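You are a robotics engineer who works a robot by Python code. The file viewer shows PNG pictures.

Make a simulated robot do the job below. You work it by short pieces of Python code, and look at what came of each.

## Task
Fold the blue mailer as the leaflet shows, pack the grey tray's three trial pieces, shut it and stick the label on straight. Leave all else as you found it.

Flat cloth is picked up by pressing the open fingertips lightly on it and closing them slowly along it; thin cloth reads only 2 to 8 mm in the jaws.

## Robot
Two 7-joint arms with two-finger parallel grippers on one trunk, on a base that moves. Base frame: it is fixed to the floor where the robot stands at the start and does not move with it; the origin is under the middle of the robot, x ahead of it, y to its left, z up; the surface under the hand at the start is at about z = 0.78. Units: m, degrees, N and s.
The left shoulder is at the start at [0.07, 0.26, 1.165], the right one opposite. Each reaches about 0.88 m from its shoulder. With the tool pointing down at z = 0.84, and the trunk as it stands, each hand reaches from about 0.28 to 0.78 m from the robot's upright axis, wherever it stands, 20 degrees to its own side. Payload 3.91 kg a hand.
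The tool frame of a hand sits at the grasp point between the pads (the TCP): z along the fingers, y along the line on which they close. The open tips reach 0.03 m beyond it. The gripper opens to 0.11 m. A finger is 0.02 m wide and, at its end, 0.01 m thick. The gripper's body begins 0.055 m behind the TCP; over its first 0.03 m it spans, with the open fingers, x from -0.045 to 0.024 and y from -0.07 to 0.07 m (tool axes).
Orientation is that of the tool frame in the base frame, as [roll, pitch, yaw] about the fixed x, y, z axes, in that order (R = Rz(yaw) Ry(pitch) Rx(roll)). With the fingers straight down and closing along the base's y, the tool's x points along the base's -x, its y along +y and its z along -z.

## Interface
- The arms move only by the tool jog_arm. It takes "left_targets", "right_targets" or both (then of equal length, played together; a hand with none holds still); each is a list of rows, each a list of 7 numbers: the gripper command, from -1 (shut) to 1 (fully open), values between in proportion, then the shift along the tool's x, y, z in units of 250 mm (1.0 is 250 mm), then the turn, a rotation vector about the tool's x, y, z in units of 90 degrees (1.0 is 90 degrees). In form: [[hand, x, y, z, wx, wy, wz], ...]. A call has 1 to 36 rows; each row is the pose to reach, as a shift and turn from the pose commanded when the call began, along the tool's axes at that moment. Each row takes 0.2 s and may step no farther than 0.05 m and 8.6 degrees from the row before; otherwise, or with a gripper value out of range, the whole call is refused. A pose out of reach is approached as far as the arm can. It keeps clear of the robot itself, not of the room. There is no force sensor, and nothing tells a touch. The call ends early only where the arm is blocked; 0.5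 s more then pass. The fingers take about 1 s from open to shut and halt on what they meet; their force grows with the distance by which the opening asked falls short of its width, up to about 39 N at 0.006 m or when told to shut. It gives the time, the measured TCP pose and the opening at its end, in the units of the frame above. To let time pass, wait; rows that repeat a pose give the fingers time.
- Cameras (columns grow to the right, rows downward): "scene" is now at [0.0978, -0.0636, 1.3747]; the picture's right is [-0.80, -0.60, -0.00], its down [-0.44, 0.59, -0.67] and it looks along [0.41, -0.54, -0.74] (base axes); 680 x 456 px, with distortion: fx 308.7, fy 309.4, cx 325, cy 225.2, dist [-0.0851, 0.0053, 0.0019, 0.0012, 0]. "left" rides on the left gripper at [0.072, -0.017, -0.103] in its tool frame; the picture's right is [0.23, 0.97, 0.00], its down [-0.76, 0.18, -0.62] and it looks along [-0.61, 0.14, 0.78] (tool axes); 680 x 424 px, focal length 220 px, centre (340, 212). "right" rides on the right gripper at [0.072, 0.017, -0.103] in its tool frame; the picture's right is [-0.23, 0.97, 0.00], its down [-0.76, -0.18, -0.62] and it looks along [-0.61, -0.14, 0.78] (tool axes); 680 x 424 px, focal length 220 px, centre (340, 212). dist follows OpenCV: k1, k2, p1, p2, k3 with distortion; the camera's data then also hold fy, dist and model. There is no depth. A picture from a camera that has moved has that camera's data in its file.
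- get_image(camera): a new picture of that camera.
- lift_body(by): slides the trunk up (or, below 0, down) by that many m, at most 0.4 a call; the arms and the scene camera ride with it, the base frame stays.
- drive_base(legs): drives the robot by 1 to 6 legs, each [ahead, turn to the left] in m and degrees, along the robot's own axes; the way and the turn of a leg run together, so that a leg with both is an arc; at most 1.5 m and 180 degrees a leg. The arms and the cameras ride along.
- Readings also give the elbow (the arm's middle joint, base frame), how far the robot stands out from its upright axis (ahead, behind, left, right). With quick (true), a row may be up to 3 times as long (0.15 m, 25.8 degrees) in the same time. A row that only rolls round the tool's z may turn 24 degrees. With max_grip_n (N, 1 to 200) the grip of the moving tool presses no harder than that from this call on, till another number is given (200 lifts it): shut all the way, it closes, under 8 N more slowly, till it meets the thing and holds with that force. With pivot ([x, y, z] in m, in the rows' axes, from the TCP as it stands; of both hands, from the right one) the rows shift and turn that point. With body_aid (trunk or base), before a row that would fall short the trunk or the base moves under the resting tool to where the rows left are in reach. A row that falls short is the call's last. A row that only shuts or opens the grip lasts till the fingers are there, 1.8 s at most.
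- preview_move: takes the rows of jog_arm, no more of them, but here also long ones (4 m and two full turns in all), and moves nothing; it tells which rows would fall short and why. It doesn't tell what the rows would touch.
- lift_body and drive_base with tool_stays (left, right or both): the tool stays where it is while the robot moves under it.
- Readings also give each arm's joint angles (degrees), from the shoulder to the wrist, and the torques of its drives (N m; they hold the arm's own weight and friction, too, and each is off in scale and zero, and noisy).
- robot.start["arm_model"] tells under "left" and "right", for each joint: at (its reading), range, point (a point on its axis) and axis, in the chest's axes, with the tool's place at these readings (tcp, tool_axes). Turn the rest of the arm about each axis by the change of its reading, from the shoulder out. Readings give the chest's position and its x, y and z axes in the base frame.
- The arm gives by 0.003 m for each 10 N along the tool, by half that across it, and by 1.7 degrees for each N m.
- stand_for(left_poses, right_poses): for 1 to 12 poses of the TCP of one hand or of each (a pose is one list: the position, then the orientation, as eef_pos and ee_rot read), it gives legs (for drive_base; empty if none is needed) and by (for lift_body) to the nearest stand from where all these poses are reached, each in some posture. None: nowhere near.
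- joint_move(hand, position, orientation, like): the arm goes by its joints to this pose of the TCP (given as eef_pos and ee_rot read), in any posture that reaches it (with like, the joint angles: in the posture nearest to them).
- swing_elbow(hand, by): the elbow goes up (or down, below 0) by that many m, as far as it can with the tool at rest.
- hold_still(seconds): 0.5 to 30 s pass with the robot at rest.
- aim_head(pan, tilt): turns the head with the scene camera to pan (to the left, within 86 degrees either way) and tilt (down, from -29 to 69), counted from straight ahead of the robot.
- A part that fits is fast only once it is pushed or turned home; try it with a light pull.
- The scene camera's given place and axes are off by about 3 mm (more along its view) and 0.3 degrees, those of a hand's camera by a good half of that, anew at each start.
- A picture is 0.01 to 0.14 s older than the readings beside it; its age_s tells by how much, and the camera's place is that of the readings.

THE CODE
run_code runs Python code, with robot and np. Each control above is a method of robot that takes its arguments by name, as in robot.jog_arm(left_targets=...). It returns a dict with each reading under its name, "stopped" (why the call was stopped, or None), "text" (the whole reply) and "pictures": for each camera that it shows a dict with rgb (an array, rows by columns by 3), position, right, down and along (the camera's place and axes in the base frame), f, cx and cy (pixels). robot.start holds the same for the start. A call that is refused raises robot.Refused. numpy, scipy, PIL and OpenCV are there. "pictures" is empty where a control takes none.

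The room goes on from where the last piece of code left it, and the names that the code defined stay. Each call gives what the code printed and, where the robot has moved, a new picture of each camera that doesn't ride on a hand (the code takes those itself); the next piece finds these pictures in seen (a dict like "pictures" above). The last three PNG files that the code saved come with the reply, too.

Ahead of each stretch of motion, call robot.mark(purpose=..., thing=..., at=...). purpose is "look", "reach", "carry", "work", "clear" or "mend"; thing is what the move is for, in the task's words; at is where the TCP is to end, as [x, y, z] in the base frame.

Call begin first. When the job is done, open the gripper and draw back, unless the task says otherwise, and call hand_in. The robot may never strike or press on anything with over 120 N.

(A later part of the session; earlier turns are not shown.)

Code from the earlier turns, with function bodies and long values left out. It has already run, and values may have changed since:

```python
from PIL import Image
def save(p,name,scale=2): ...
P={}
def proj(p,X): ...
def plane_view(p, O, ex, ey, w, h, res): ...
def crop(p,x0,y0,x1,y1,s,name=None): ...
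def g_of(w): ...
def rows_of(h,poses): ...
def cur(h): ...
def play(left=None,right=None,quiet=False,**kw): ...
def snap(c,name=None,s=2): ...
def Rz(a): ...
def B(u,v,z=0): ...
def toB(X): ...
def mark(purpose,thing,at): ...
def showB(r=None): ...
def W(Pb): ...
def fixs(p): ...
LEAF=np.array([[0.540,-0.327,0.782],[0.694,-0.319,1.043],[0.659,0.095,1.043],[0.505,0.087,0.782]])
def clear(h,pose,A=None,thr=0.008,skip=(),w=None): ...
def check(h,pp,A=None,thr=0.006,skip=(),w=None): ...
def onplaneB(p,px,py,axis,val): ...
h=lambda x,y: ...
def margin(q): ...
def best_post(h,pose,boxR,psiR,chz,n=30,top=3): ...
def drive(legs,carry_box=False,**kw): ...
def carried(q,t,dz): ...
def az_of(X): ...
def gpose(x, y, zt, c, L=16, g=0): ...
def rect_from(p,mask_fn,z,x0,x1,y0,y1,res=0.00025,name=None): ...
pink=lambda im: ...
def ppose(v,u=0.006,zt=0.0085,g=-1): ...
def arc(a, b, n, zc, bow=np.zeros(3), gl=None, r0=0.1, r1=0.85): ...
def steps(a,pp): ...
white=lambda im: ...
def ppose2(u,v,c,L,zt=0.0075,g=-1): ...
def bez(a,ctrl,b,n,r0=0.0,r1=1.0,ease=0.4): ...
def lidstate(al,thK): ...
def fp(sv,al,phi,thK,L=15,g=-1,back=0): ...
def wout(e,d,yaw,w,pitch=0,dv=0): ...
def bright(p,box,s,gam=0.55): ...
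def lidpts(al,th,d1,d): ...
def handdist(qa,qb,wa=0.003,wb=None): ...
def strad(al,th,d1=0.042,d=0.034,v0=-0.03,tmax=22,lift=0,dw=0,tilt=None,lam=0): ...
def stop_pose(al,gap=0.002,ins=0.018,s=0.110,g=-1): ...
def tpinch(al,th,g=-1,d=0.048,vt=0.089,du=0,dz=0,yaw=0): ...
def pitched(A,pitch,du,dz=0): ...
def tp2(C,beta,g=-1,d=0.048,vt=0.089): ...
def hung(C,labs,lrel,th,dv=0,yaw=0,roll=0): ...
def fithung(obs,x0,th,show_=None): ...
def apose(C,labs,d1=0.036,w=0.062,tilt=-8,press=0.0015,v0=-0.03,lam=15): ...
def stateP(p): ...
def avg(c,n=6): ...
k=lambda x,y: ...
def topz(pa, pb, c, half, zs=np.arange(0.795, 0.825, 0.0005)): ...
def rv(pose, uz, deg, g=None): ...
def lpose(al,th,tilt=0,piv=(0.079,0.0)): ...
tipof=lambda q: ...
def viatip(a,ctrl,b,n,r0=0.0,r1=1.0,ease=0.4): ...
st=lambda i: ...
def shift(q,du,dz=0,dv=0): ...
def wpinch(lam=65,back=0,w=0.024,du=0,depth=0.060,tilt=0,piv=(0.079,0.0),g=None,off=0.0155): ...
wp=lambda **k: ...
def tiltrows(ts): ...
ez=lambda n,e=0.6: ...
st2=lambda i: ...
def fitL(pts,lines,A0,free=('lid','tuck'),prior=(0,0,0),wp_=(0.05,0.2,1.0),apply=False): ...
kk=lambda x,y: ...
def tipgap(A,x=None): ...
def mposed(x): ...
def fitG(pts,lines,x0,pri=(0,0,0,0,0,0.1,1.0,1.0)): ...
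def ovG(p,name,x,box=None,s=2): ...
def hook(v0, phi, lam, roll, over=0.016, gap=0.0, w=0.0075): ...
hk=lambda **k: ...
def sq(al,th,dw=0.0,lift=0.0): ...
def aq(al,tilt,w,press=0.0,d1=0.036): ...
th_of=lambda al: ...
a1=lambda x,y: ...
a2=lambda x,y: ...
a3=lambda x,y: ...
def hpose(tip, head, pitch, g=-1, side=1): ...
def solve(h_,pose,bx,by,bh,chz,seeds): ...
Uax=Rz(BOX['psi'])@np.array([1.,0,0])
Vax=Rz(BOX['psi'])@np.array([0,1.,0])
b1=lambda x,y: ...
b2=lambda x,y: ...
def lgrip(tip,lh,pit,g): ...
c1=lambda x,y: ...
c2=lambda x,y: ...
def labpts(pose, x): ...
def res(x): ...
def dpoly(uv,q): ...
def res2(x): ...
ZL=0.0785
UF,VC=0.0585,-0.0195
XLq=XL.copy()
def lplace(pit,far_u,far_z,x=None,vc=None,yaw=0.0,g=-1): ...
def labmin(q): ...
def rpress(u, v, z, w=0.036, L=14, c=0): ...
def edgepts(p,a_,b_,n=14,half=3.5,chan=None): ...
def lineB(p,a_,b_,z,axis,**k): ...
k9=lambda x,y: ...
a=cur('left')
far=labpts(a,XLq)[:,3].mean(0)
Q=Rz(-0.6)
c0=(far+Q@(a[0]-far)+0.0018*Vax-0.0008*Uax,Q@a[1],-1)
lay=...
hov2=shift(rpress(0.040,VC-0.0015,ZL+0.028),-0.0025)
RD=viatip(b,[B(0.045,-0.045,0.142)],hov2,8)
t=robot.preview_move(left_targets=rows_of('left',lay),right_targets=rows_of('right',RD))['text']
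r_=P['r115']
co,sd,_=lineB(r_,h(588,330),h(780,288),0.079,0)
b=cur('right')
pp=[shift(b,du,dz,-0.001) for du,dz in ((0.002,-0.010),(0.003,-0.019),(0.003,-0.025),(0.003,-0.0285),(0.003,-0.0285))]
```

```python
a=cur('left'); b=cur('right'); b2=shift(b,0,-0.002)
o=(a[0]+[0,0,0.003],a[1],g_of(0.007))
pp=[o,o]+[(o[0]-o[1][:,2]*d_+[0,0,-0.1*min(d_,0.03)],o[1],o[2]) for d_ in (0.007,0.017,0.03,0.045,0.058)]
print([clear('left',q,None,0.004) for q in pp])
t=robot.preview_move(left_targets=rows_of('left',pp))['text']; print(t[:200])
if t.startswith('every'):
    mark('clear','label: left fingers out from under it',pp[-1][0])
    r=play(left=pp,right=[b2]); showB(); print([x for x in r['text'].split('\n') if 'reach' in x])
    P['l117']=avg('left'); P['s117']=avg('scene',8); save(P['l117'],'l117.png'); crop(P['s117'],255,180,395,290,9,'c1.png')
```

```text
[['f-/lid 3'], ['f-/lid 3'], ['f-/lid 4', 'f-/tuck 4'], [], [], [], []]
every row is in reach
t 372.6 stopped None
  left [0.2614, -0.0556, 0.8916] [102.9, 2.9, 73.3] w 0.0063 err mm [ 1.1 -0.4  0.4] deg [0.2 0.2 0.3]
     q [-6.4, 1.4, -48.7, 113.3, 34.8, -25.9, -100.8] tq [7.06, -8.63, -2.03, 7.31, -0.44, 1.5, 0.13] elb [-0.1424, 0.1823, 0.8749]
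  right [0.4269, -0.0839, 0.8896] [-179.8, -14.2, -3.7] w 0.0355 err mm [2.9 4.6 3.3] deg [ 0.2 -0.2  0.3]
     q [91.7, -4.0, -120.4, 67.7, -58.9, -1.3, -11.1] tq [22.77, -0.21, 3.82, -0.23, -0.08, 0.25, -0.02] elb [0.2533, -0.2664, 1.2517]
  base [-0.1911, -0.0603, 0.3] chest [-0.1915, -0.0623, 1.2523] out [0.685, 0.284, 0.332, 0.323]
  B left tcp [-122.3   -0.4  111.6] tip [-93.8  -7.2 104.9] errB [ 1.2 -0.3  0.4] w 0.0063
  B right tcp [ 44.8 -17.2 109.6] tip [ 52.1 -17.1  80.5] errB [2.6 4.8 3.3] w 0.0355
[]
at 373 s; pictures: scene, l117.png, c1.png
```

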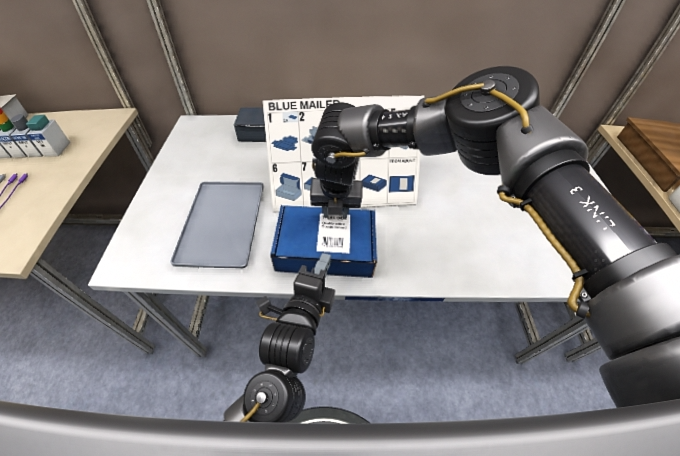

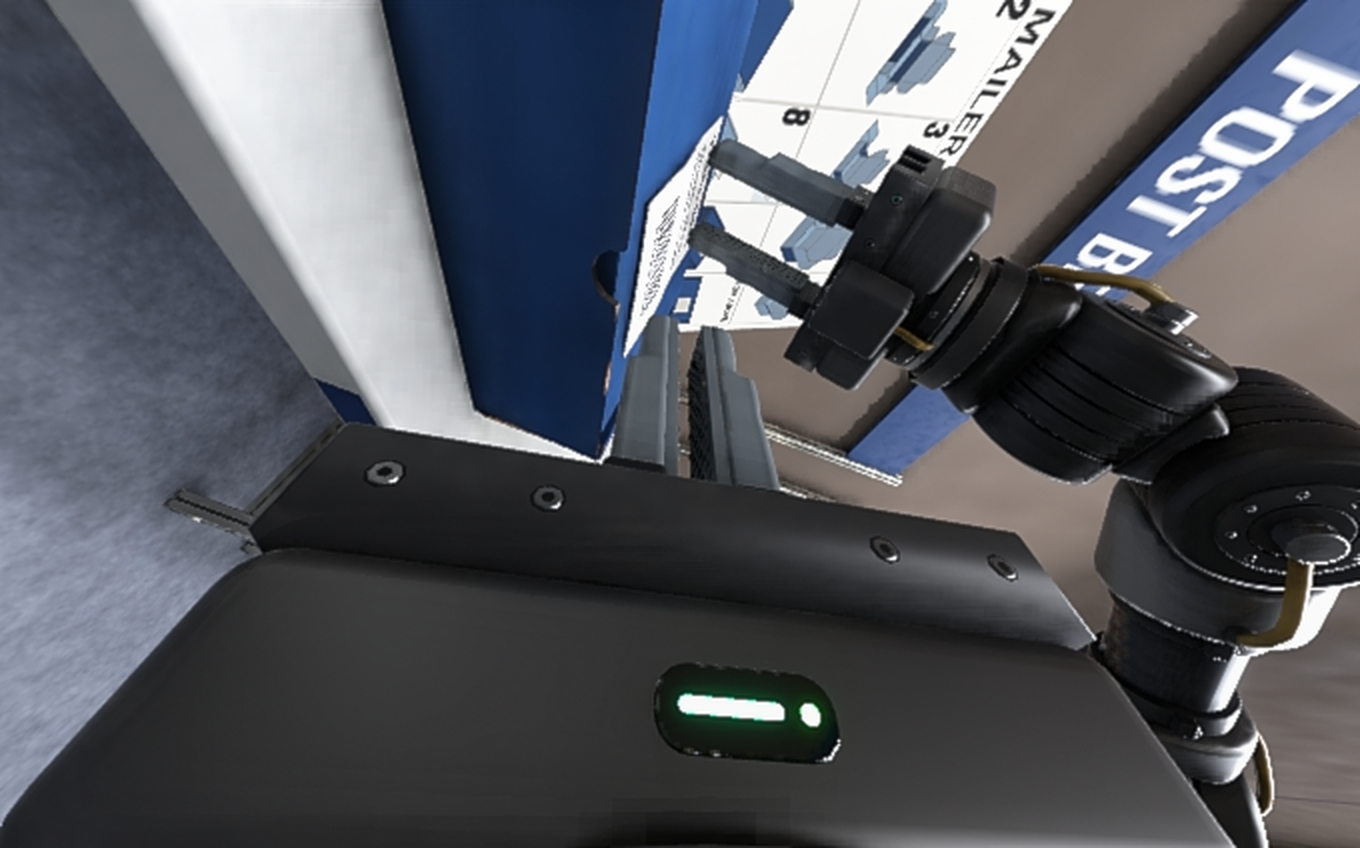

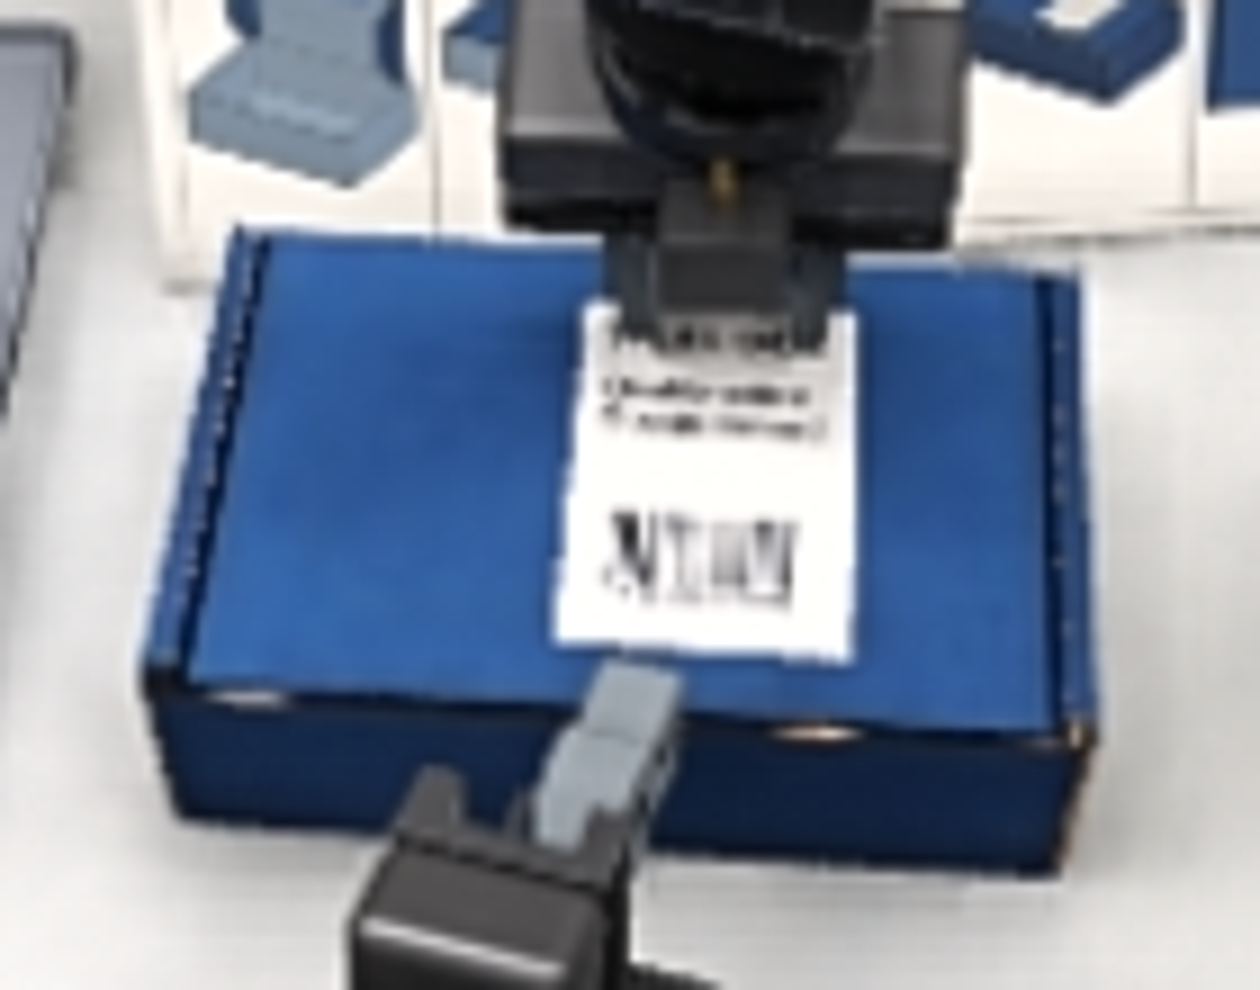

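```python
def rp(u,z): return shift(rpress(u,VC-0.005,z),-0.0025)
b=cur('right'); print(np.round(toB(b[0]+b[1]@[-0.009,0,0.029]),4))
pp=[]; u0=0.043
for u,z in ((0.014,0.075),(-0.016,0.074),(-0.046,0.073)):
    pp+=[rp(u0-0.001,0.086),rp((u0+u)/2-0.004,0.089),rp(u,0.084),rp(u,z),rp(u,z),rp(u,z)]; u0=u
print(steps(b,pp),min(handdist(cur('left'),q,0.007) for q in pp))
t=robot.preview_move(right_targets=rows_of('right',pp))['text']; print(t[:200])
if t.startswith('every'):
    for i in range(3):
        seg_=pp[6*i:6*i+5]
        mark('work','label: press it down along its length',seg_[-1][0])
        r=play(right=seg_,quiet=True); showB(); print(r['right_joint torques'])
        if r['stopped']: break
    P['l118']=avg('left'); save(P['l118'],'l118.png'); snap('right','r118')
```

```text
[ 0.0405 -0.022   0.076 ]
(np.float64(0.018), np.float64(0.0)) 0.023617820733148224
every row is in reach
  B left tcp [-122.7   -0.9  111.6] tip [-94.2  -7.7 105. ] errB [ 0.8 -0.7  0.4] w 0.0063
  B right tcp [ 14.7 -23.8 107.7] tip [ 22.  -23.7  78.6] errB [1.4 0.7 2.4] w 0.0356
[22.78, -1.34, 5.88, -0.34, 0.29, 0.11, -0.14]
  B left tcp [-121.4   -0.6  110.1] tip [-92.9  -7.4 103.5] errB [ 2.1 -0.4 -1.1] w 0.0063
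  B right tcp [-14.8 -23.4 108.1] tip [ -7.4 -23.4  79. ] errB [2.  1.1 3.8] w 0.0356
[23.16, -0.48, 6.24, -0.41, 0.22, -0.08, -0.11]
  B left tcp [-123.6   -0.4  111.4] tip [-95.1  -7.2 104.8] errB [-0.1 -0.3  0.2] w 0.0063
  B right tcp [-44.6 -24.  106.1] tip [-37.3 -24.   77. ] errB [2.2 0.5 2.8] w 0.0356
[22.38, -0.89, 6.25, -0.93, 0.43, -0.17, -0.16]
at 376 s; pictures: scene, l118.png, r118.png
```

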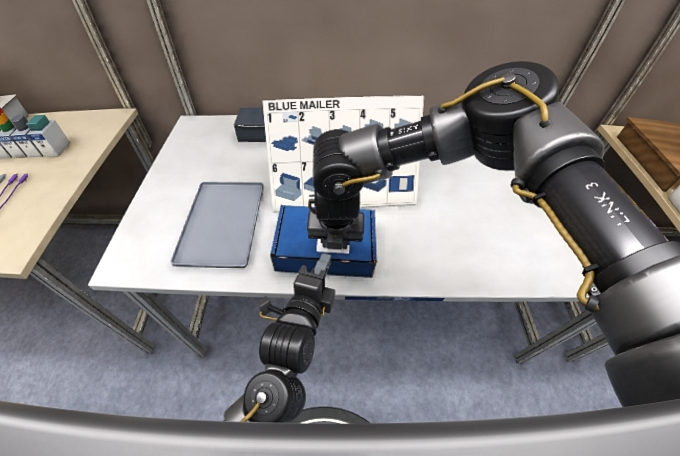

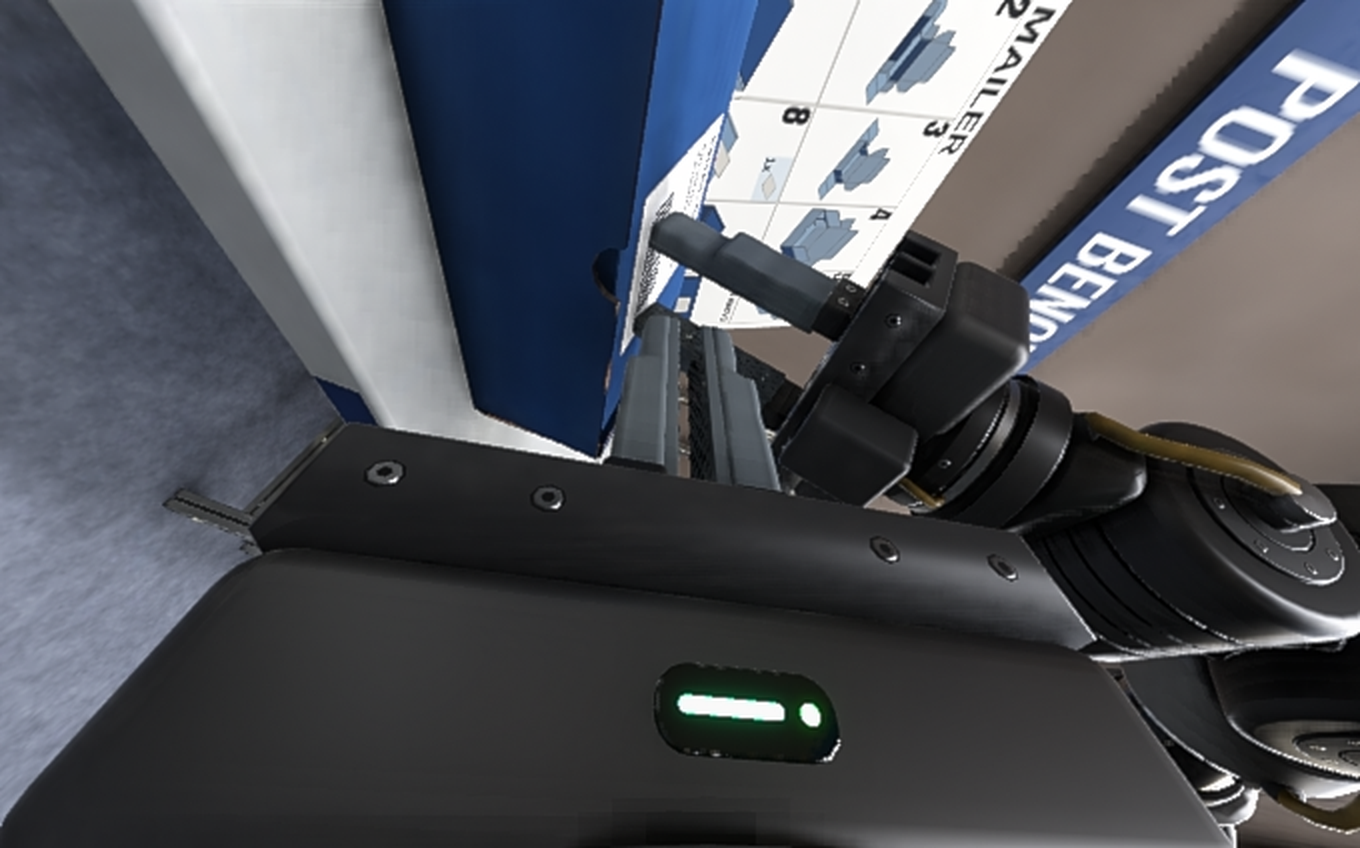

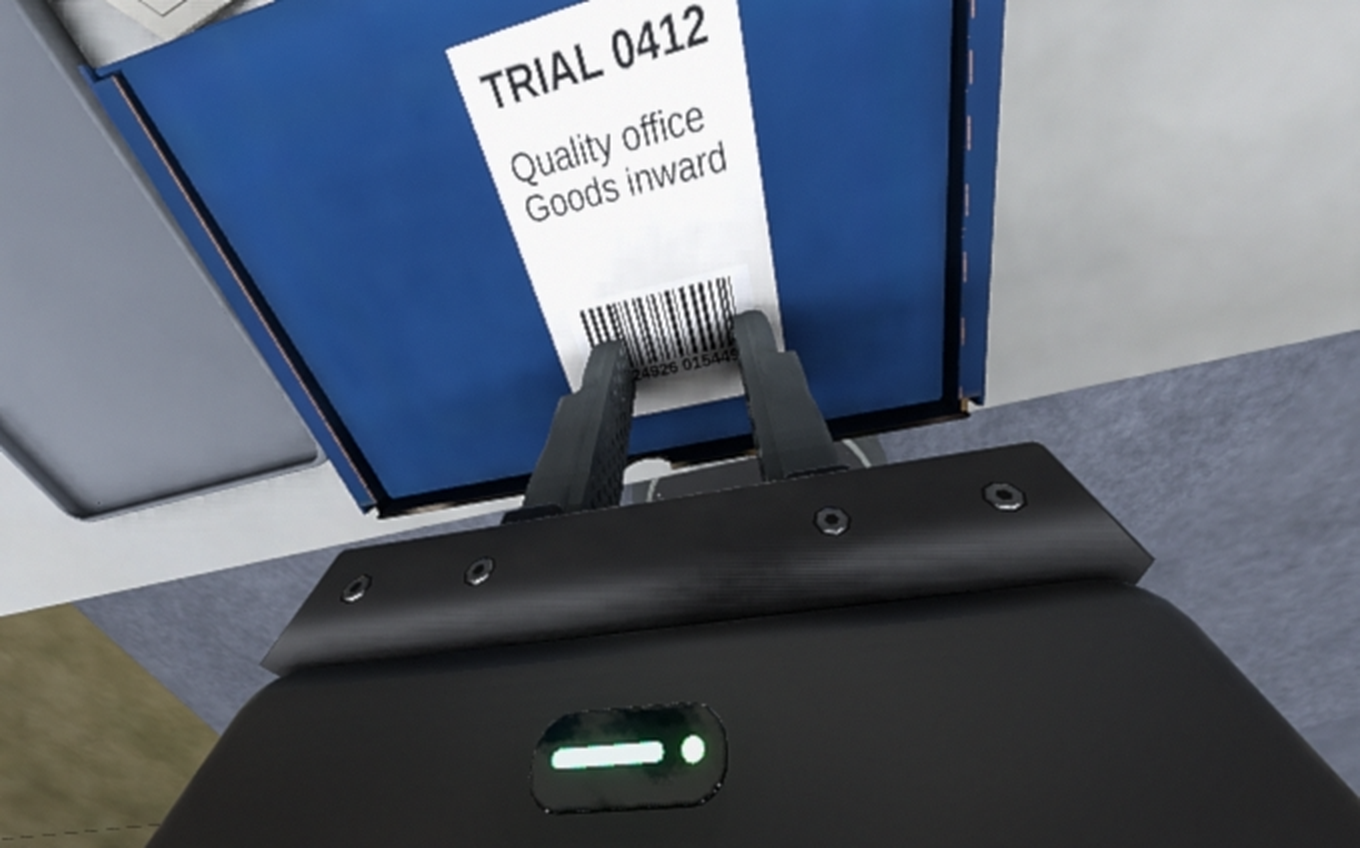

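```python
b=cur('right'); a=cur('left')
endR=rpress(-0.05,-0.19,0.235,w=0.11)
RE=[shift(b,0,0.012)]+viatip(shift(b,0,0.012),[tipof(b)+[0,0,0.11]],endR,9,0.1,0.7)
endL=(np.array([0.27,0.17,1.0]),a[1],1.0)
LE=bez(a,[a[0]+[-0.01,0.05,0.05]],endL,10,0.3,0.9)
print(steps(b,RE),steps(a,LE),min(handdist(q,p_,(q[2]+1)*0.055) for q,p_ in zip(LE,RE))); check('left',LE,None,0.012); check('right',RE[1:],None,0.012)
t=robot.preview_move(left_targets=rows_of('left',LE),right_targets=rows_of('right',RE))['text']; print(t[:300])
if t.startswith('every'):
    mark('clear','labelled mailer: hands clear',endR[0])
    r=play(left=LE,right=RE); print([x for x in r['text'].split('\n') if 'reach' in x])
    P['s119']=avg('scene',10); P['r119']=avg('right'); P['l119']=avg('left'); save(P['r119'],'r119.png'); save(P['l119'],'l119.png'); crop(P['s119'],255,180,395,290,9,'c1.png')
```

```text
(np.float64(0.032), np.float64(0.0)) (np.float64(0.03), np.float64(0.0)) 0.02821241479863062
every row is in reach
t 379.0 stopped None
  left [0.2723, 0.1721, 0.9998] [103.0, 3.1, 73.1] w 0.1099 err mm [ 2.3  2.1 -0.2] deg [0.  0.4 0.1]
     q [0.4, 45.5, -37.8, 139.2, 22.1, -43.9, -60.5] tq [8.75, 11.46, 5.69, 6.24, 0.74, 1.27, 0.09] elb [-0.0966, 0.4574, 0.9774]
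  right [0.3231, -0.2488, 1.0436] [-179.8, -13.8, -3.9] w 0.11 err mm [ 1.   1.  -1.7] deg [0.2 0.2 0.1]
     q [111.9, 26.5, -112.6, 117.2, -70.5, -2.0, 3.1] tq [23.89, -1.32, 7.73, -1.41, 0.08, -0.53, 0.01] elb [0.2143, -0.4616, 1.3776]
  base [-0.1911, -0.0603, 0.3] chest [-0.1908, -0.0622, 1.2545] out [0.582, 0.284, 0.597, 0.476]
[]
at 379 s; pictures: scene, r119.png, l119.png, c1.png
```

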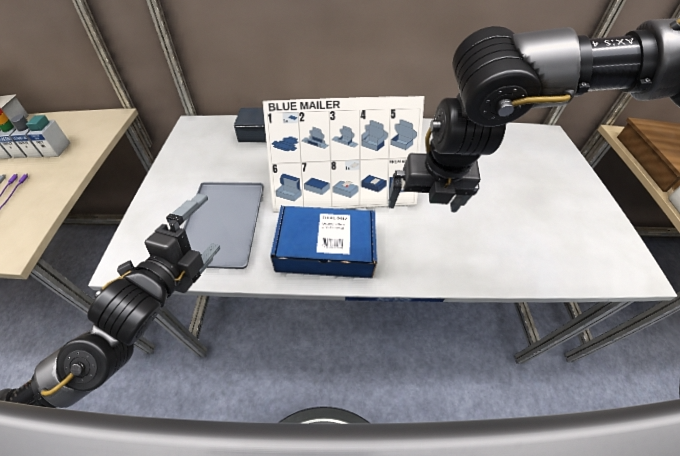

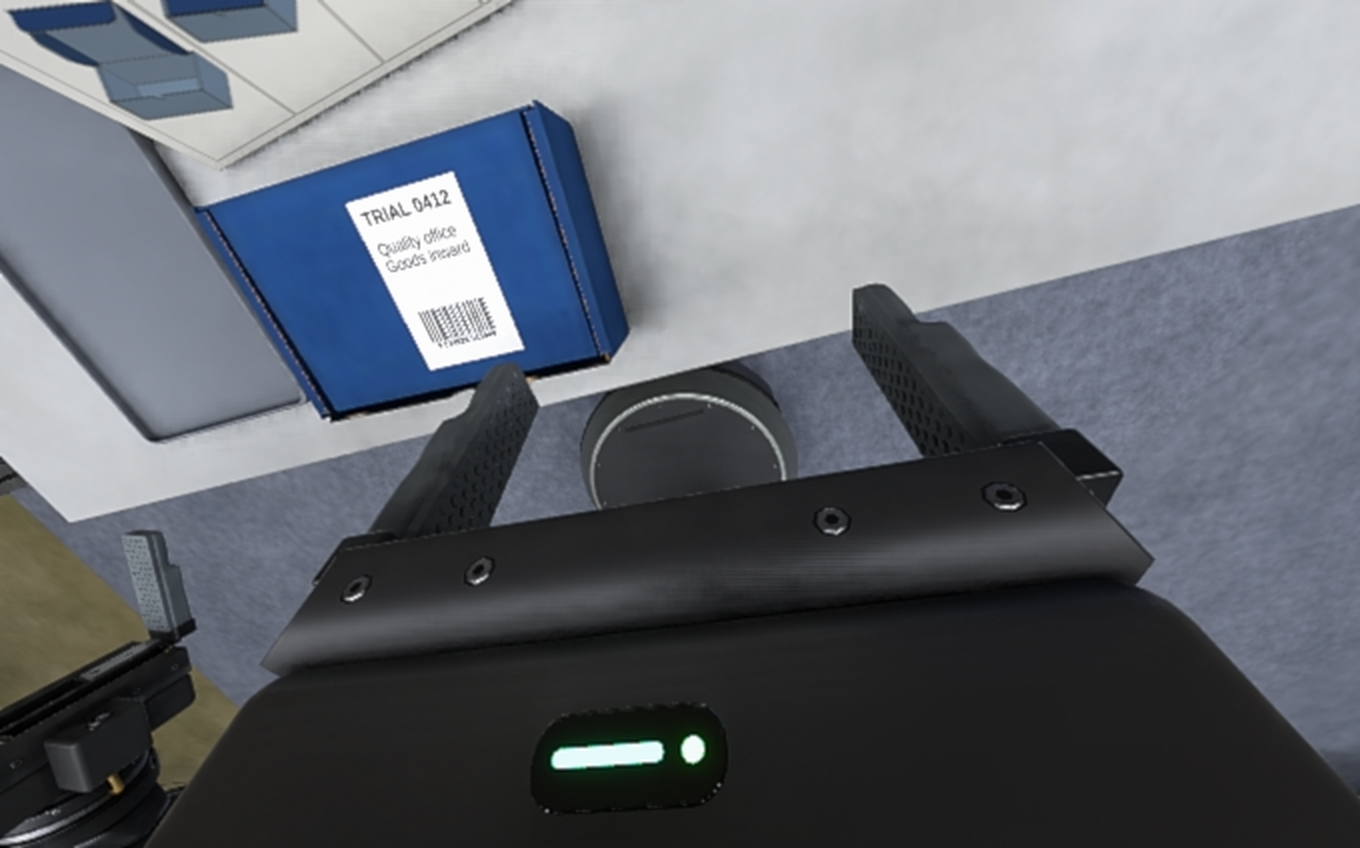

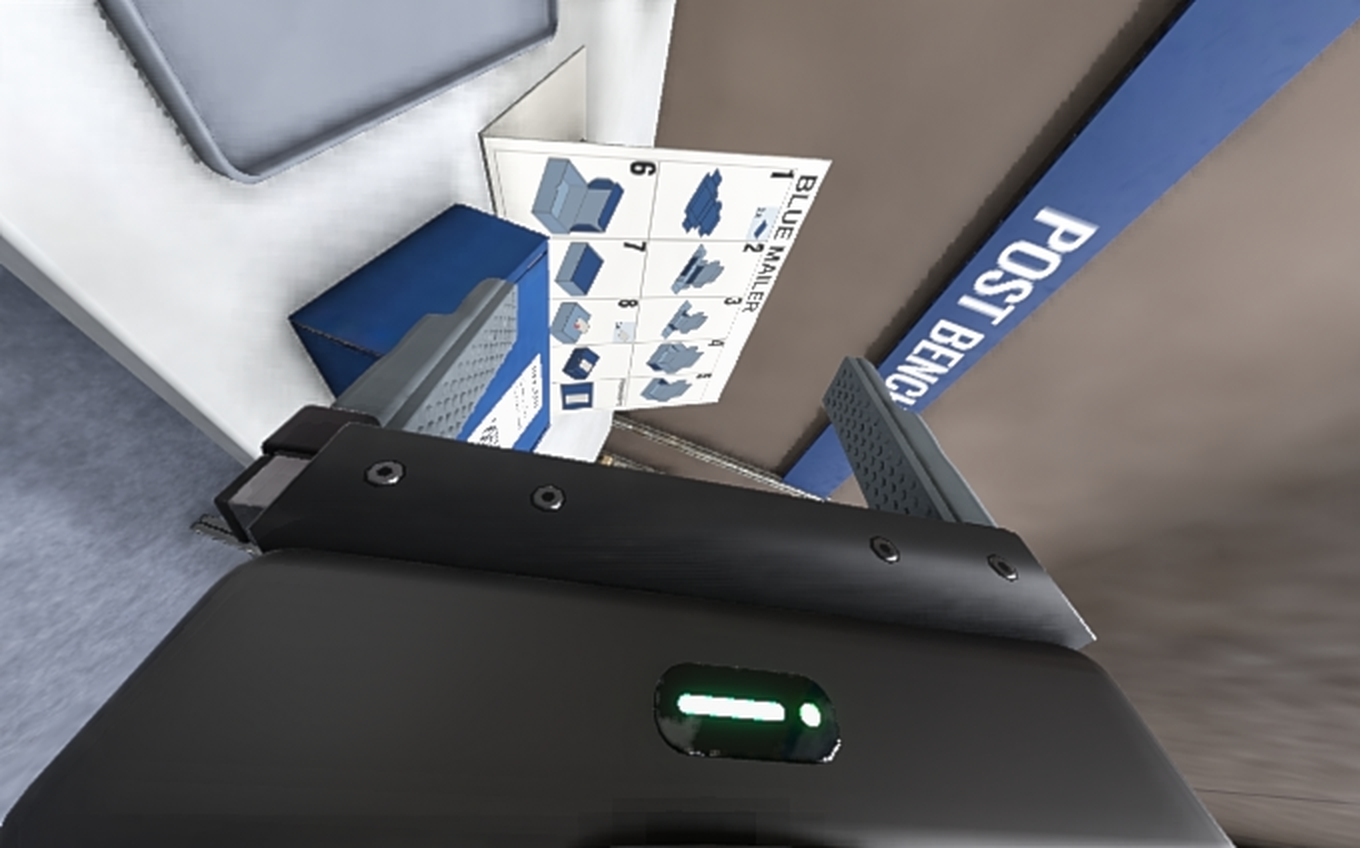

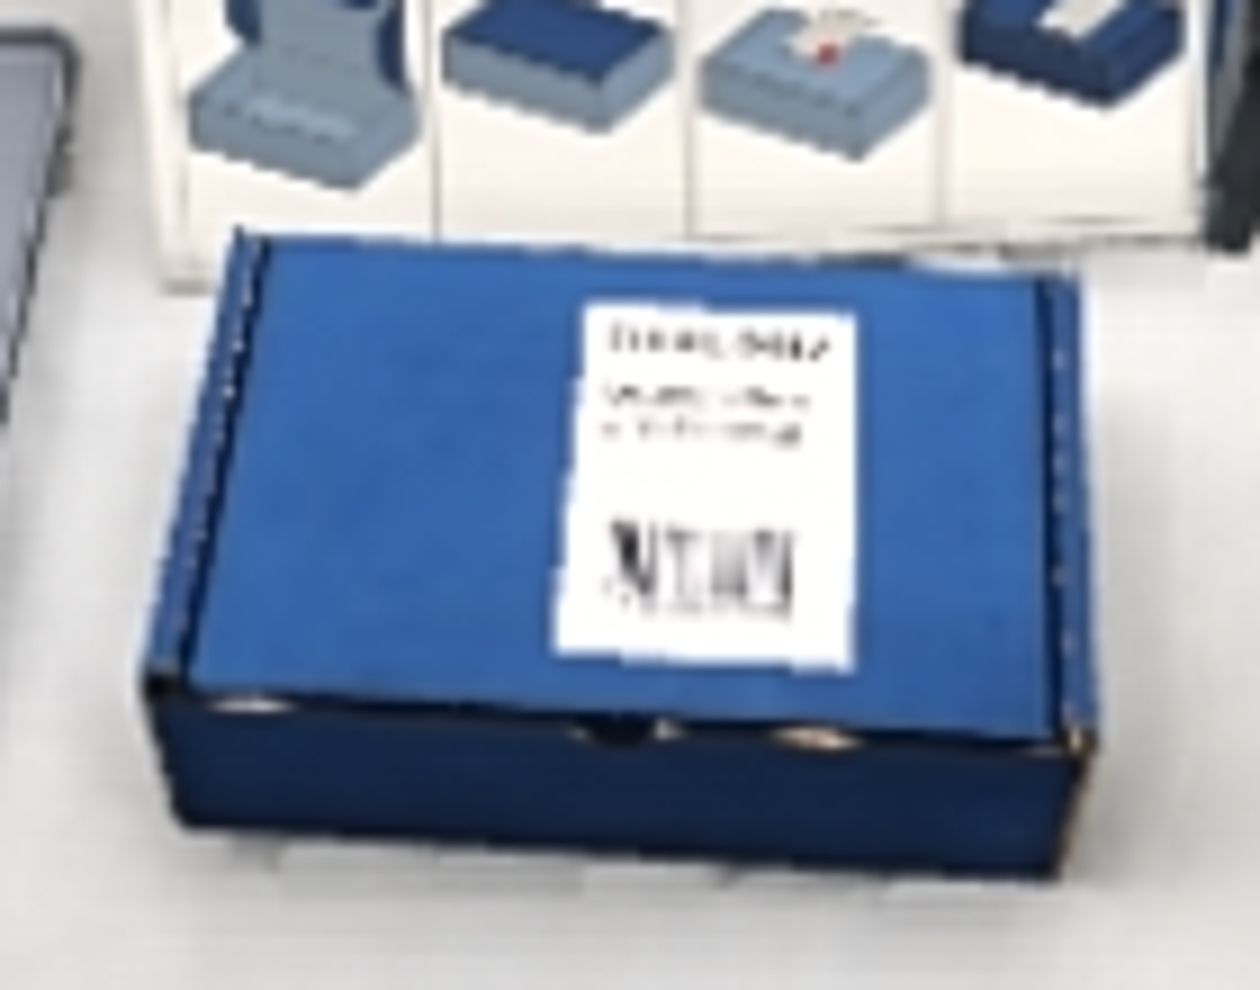

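```python
r_=P['r119']; z=0.078
co,sd,_=lineB(r_,h(215,205),h(520,110),z,0,half=2.5); print('back edge u %.1f angle %.2f'%(np.polyval(co,-20),-np.degrees(np.arctan(co[0]))))
co,sd,_=lineB(r_,h(346,203),h(453,171),z,0); print('label far u %.1f angle %.2f'%(np.polyval(co,-20),-np.degrees(np.arctan(co[0]))))
for nm,a_,b_ in (('left',(346,203),(429,370)),('right',(453,171),(525,349))):
    co,sd,_=lineB(r_,h(*a_),h(*b_),z-0.001,1); print('label',nm,'v %.1f angle %.2f sd %.2f'%(np.polyval(co,0),np.degrees(np.arctan(co[0])),sd))
print('box corners',[onplaneB(r_,*h(*q),2,z).tolist() for q in ((195,209),(537,99),(612,357),(322,418))])
print('label corners',[onplaneB(r_,*h(*q),2,z-0.001).tolist() for q in ((346,203),(453,171),(525,349),(429,370))])
s=fixs(P['s119']); s2=fixs(P['s2'])
def cmp(z_,O=(1.0,0.42),w=0.85,hh=0.78):
    return [plane_view(p,[O[0],O[1],z_],[0,-1,0],[-1,0,0],w,hh,0.001) for p in (s2,s)]
A_,B_=cmp(0.785); Image.fromarray(np.hstack([A_,B_])).save('c1.png')
print('leaflet top now',np.round(proj(s,LEAF[1:3])).tolist(),'start',np.round(proj(s2,LEAF[1:3])).tolist())
```

```text
back edge u 77.9 angle 0.45
label far u 57.7 angle 0.47
label left v 17.7 angle 1.92 sd 0.10
label right v -59.4 angle 1.47 sd 0.07
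box corners [[76.7, 119.7, 78.0], [79.9, -122.5, 78.0], [-74.8, -121.7, 78.0], [-75.8, 120.3, 78.0]]
label corners [[57.4, 18.2, 77.0], [58.1, -58.2, 77.0], [-56.6, -61.2, 77.0], [-56.9, 16.2, 77.0]]
leaflet top now [[423.0, 96.0], [264.0, 102.0]] start [[503.0, 176.0], [302.0, 175.0]]
at 379 s; pictures: c1.png
```

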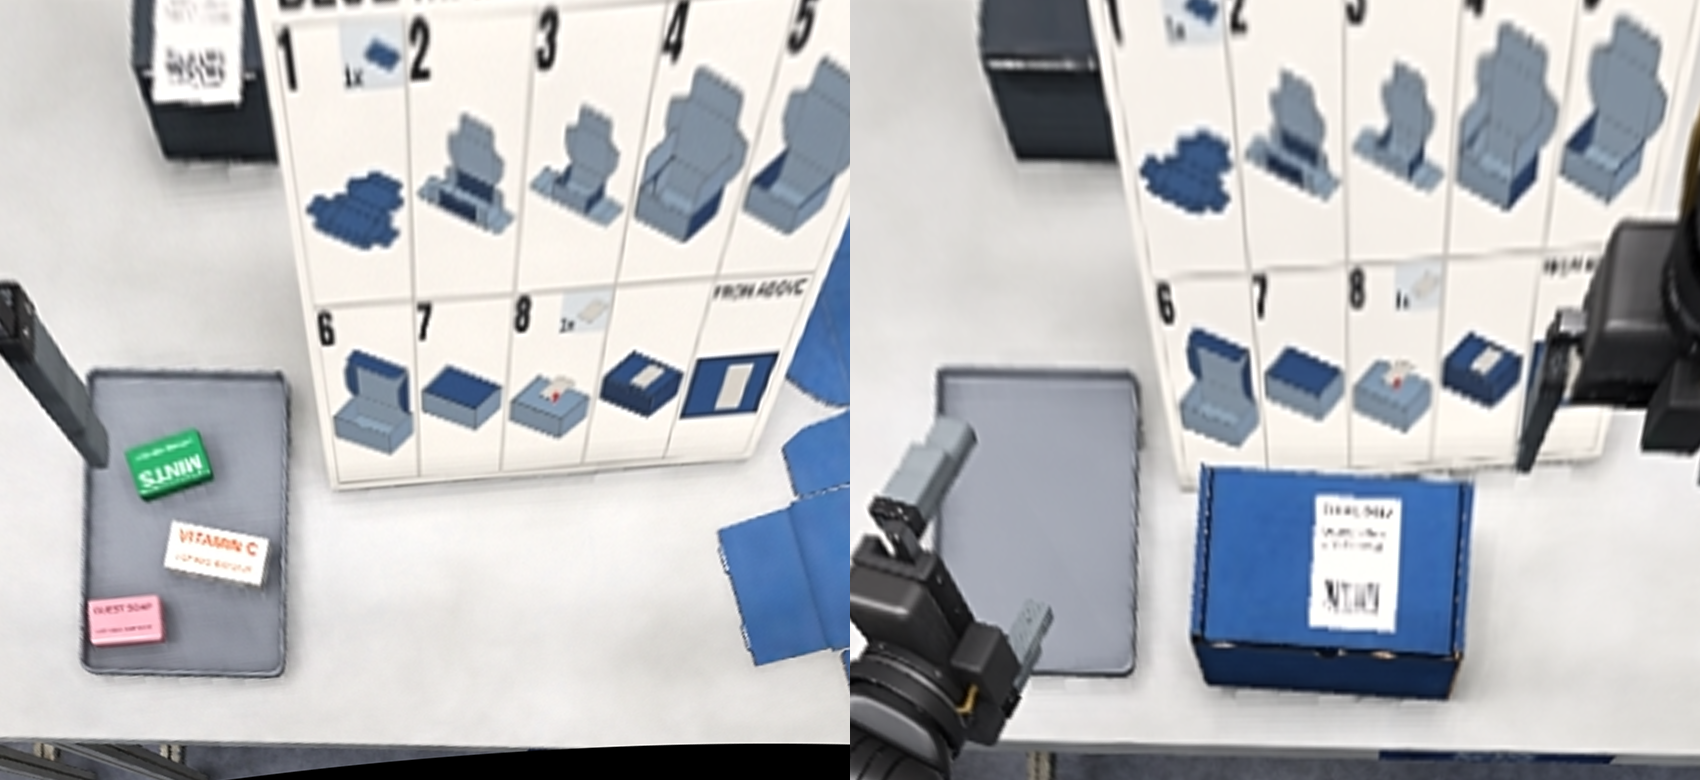

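Request:
hand_in()

```text
Handed in.
```

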